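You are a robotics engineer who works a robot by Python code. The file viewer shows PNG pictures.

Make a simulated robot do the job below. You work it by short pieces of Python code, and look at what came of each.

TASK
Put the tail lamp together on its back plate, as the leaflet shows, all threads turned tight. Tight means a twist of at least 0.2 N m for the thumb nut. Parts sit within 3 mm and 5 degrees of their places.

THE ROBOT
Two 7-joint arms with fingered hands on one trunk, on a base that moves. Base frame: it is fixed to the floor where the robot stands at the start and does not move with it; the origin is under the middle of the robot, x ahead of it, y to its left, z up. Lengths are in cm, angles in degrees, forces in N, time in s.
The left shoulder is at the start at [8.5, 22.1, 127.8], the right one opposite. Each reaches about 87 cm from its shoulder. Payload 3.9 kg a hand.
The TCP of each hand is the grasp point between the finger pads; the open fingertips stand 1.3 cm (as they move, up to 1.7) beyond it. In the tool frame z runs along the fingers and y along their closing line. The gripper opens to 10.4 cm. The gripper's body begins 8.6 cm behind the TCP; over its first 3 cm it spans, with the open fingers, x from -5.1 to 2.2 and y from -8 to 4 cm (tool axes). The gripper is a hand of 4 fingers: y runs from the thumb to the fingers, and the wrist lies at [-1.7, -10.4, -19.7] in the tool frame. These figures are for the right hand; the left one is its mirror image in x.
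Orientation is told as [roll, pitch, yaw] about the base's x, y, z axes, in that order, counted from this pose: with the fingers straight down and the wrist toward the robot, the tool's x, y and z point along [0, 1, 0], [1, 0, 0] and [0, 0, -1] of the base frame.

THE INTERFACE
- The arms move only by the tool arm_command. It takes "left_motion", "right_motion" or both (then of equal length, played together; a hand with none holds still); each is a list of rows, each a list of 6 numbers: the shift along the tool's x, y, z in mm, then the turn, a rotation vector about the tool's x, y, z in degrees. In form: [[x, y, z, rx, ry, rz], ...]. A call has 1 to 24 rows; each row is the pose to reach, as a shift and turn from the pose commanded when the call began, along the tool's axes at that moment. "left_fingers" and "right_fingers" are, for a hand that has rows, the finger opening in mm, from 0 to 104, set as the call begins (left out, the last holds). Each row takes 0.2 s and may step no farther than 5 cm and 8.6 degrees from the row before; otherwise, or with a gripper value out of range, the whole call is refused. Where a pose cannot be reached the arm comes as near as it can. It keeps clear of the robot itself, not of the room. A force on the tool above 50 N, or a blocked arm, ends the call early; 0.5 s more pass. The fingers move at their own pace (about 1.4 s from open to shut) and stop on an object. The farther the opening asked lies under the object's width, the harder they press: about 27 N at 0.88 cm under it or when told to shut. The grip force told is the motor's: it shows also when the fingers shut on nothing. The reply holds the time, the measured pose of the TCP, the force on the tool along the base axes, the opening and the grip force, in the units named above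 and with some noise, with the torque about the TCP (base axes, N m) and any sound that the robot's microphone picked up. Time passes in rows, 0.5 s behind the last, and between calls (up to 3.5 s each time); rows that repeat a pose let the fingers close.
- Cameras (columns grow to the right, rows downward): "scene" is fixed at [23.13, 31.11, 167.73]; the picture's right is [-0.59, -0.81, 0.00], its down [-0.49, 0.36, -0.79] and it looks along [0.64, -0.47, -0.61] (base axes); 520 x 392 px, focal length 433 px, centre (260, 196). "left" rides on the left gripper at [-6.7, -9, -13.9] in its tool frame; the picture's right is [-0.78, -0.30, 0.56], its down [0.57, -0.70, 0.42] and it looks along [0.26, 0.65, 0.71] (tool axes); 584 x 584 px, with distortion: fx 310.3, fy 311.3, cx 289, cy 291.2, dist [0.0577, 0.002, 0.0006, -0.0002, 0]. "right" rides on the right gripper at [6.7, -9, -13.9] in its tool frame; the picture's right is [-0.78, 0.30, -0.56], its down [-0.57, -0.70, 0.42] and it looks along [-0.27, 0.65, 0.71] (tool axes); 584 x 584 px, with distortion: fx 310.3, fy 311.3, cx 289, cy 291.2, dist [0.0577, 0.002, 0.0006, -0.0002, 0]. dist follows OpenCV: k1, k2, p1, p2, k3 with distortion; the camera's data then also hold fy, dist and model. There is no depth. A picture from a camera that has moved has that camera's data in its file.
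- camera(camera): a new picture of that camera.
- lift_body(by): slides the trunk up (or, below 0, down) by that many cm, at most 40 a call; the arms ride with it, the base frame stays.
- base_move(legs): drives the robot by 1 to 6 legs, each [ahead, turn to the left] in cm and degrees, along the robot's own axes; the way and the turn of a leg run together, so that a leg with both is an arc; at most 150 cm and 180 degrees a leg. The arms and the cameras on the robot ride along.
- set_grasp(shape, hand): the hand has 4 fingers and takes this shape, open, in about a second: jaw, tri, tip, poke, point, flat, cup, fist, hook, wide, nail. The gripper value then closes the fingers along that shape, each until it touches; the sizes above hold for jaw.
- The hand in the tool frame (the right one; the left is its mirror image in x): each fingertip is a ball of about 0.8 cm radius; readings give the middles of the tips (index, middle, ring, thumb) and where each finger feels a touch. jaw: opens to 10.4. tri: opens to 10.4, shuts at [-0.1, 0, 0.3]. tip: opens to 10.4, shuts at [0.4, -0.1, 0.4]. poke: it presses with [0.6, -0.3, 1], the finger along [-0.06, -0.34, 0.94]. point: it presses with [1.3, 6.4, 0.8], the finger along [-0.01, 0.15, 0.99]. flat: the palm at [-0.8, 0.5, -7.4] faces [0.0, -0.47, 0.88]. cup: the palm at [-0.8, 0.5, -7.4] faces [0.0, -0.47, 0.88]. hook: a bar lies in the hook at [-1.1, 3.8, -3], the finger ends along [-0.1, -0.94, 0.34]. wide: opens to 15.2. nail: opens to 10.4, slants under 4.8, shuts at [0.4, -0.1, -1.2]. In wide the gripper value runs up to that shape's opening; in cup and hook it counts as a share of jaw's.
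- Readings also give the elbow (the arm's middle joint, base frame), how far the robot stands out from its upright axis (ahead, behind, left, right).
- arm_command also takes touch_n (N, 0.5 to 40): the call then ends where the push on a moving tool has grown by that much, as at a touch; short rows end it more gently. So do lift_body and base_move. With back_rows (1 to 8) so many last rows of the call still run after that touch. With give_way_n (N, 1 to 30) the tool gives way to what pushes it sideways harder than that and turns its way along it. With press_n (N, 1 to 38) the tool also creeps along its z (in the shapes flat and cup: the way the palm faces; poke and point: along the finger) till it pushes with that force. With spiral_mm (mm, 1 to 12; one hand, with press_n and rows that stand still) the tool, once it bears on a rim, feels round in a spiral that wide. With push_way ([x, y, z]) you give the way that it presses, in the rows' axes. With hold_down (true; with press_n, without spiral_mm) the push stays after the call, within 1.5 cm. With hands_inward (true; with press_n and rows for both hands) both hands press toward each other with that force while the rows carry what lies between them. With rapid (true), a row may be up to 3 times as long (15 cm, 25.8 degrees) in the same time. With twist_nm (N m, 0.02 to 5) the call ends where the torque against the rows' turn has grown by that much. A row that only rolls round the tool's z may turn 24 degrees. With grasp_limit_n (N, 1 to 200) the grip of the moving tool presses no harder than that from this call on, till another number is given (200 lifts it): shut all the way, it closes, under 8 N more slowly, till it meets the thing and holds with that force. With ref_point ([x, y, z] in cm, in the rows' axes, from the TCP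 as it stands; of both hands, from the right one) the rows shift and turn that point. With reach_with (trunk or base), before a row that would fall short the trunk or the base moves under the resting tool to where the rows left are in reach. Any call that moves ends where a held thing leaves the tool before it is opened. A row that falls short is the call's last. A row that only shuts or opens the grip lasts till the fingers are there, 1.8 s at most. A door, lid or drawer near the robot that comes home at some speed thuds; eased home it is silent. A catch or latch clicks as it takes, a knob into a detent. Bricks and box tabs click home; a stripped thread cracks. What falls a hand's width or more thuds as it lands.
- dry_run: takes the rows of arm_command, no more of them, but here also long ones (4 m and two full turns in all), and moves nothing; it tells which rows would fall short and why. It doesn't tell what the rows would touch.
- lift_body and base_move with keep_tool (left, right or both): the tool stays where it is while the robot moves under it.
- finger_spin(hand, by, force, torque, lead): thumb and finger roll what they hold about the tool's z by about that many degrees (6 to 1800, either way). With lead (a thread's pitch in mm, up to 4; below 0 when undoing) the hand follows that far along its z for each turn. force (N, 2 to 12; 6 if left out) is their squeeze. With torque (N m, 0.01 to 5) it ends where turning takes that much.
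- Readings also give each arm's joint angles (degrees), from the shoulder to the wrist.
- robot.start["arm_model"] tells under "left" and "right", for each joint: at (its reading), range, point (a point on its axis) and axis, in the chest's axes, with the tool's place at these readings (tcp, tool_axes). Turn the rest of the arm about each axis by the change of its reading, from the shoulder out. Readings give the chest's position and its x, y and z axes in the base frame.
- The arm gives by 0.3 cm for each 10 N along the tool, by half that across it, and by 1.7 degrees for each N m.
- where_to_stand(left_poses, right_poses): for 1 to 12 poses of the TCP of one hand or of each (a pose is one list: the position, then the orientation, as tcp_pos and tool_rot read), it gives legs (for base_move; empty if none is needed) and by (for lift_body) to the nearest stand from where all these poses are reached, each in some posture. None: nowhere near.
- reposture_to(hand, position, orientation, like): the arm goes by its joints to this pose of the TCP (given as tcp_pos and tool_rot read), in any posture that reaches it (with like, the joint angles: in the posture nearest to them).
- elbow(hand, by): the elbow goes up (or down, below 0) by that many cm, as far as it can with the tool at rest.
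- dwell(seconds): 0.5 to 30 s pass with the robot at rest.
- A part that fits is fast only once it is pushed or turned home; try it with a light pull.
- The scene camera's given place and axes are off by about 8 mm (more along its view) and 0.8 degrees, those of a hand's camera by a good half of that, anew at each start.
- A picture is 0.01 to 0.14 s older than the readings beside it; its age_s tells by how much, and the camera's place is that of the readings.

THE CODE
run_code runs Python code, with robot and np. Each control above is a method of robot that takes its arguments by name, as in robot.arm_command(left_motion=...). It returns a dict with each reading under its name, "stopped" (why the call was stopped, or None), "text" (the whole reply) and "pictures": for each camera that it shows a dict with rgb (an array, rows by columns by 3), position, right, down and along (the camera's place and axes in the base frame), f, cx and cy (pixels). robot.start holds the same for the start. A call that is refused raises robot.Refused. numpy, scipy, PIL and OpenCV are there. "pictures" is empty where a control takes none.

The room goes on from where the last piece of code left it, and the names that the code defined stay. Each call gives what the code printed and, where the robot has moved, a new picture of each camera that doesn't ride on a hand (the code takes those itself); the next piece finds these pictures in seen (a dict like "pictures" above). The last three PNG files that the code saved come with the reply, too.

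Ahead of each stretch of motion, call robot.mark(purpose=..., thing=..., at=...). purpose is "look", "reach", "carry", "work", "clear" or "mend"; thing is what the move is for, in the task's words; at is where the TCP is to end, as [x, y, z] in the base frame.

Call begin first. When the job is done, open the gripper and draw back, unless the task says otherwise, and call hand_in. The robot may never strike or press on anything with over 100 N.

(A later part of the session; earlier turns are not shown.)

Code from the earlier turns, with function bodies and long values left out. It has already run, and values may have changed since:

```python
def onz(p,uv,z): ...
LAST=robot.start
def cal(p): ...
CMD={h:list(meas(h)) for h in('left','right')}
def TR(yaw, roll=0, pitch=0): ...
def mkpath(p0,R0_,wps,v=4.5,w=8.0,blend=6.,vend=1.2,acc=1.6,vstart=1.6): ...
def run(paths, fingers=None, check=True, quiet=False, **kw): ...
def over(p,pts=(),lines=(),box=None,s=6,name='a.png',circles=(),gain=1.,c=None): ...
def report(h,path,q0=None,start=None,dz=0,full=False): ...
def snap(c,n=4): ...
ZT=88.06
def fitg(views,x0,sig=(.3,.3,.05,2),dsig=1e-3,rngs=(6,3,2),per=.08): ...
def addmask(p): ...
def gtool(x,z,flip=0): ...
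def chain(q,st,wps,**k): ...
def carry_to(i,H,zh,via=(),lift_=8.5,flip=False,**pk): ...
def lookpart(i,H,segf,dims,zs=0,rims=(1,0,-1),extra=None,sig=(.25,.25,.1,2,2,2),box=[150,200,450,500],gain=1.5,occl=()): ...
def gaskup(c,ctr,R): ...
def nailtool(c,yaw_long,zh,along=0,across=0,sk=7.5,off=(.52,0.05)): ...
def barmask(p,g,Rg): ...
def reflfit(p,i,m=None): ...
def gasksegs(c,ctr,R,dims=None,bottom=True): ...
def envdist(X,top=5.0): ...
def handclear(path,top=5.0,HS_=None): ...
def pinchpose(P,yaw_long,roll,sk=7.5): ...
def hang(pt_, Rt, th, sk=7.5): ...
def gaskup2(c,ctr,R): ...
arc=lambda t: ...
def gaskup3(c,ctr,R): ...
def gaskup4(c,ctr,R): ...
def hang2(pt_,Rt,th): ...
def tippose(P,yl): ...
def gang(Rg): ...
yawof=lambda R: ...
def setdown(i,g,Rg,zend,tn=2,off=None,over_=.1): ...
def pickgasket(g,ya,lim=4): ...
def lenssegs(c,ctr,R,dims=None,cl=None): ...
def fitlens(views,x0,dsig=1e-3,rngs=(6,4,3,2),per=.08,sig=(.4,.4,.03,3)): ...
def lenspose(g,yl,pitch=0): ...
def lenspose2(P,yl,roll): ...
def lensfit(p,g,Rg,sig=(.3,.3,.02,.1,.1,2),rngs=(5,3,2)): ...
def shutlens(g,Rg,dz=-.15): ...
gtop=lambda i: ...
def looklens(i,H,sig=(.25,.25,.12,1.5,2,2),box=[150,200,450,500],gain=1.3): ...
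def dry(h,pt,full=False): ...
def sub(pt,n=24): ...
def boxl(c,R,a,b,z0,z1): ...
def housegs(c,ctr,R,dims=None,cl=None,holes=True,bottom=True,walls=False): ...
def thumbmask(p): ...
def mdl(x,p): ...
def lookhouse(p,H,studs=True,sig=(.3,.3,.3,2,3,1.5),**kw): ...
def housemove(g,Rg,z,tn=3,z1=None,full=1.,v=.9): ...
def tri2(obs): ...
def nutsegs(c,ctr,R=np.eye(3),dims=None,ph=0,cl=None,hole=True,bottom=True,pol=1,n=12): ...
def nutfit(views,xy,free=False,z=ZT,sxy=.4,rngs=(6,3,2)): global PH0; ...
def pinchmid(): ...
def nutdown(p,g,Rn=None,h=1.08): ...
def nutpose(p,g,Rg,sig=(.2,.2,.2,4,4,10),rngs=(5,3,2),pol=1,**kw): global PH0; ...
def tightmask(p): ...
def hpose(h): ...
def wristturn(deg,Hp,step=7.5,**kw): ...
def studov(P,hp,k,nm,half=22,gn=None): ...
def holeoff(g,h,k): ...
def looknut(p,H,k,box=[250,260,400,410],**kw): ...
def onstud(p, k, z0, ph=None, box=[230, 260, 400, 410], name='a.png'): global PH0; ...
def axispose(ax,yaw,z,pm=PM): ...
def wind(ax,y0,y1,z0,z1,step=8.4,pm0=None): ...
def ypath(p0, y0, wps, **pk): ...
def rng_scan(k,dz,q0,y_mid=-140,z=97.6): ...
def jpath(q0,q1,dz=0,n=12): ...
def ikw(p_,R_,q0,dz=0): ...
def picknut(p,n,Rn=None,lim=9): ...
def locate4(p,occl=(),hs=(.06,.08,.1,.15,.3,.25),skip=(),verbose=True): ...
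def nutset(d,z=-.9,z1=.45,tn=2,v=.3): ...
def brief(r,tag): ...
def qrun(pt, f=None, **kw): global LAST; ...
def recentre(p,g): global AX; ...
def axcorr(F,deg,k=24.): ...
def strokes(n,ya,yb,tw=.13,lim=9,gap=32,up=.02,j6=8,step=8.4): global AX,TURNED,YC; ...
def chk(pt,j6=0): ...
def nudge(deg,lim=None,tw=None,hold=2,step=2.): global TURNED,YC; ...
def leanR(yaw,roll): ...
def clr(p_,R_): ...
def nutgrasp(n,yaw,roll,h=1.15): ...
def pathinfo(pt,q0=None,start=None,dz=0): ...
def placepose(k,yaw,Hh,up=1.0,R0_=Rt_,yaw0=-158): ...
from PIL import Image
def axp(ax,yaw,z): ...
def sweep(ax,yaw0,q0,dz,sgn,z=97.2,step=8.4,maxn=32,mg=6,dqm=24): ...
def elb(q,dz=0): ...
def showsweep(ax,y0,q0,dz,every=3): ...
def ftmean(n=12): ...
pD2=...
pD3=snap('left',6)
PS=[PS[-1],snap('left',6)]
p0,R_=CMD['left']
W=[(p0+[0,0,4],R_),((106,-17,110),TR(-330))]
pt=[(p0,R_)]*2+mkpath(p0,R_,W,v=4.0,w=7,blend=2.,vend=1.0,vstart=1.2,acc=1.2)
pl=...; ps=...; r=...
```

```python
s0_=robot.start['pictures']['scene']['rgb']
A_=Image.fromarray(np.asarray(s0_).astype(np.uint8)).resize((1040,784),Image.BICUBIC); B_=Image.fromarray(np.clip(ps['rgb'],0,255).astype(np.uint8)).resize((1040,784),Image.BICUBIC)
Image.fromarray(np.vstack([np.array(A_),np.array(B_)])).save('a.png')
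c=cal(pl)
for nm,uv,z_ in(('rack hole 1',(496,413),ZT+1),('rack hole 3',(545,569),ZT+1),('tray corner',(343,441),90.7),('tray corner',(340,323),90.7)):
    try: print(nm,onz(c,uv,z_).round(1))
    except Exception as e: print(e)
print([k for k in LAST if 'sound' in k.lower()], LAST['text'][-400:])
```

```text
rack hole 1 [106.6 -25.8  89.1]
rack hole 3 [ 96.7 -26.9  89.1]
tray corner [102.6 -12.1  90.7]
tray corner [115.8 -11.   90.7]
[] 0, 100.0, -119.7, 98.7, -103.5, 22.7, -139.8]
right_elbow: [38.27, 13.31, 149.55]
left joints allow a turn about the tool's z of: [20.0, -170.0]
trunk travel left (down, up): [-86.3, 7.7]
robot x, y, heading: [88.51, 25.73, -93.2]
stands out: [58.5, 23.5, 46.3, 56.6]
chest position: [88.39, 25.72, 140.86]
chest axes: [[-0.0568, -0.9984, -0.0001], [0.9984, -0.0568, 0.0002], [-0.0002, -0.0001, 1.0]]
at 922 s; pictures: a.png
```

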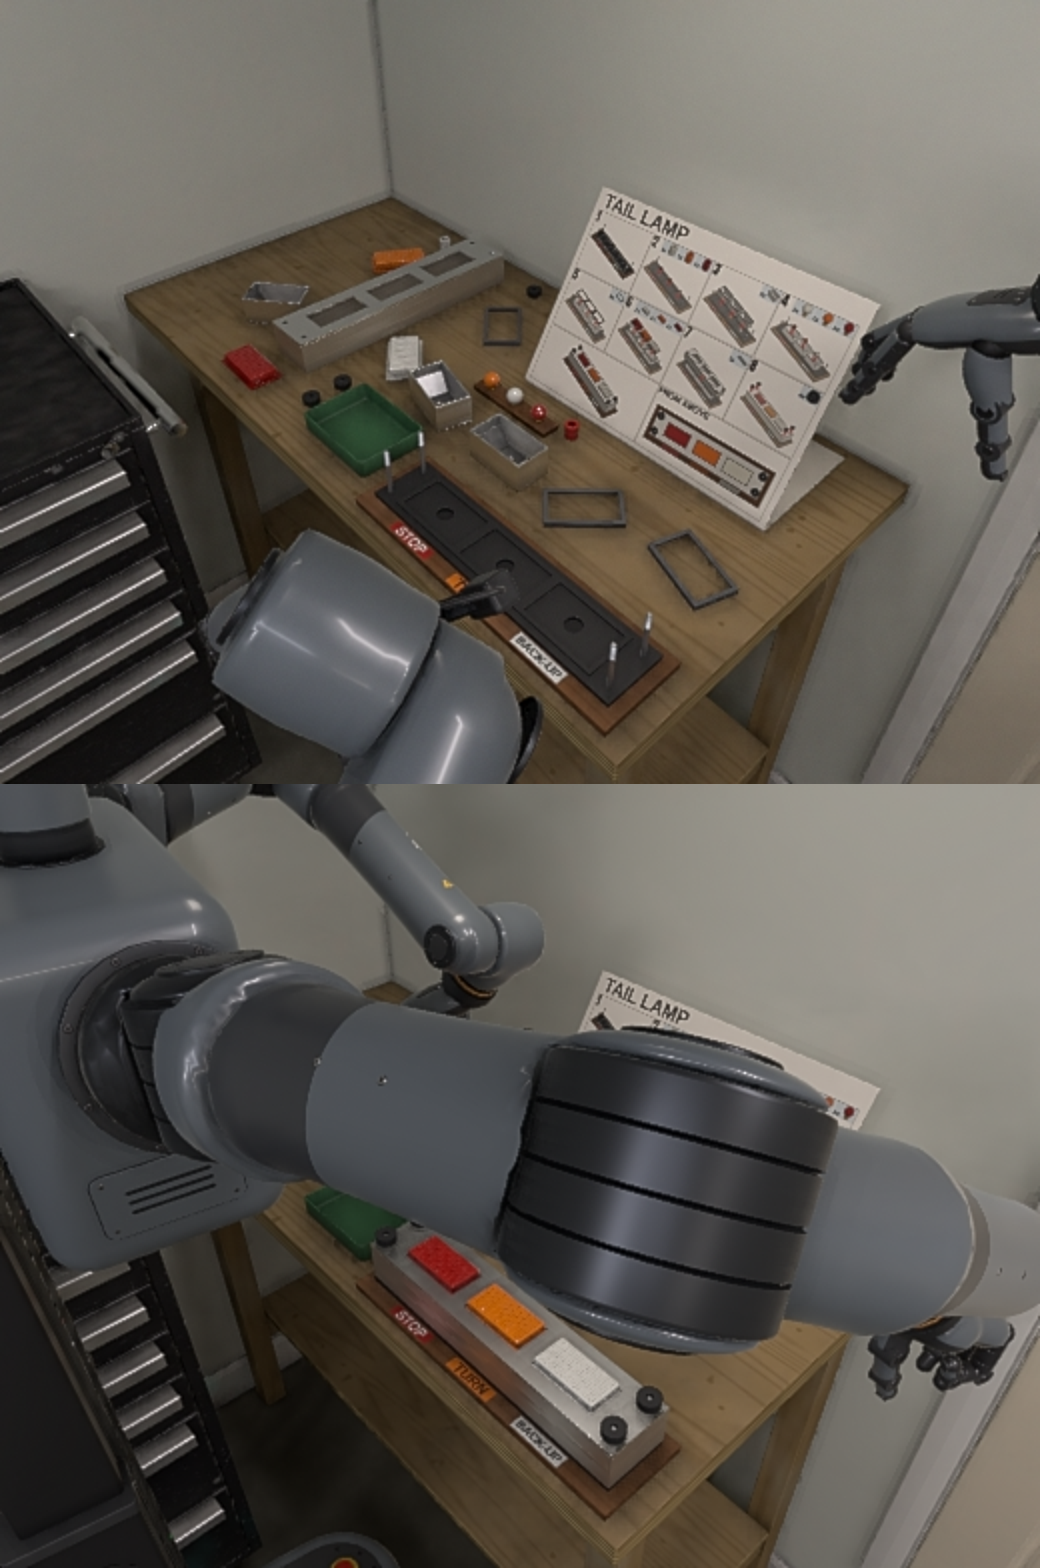

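Request:
hand_in()

```text
Handed in.
```

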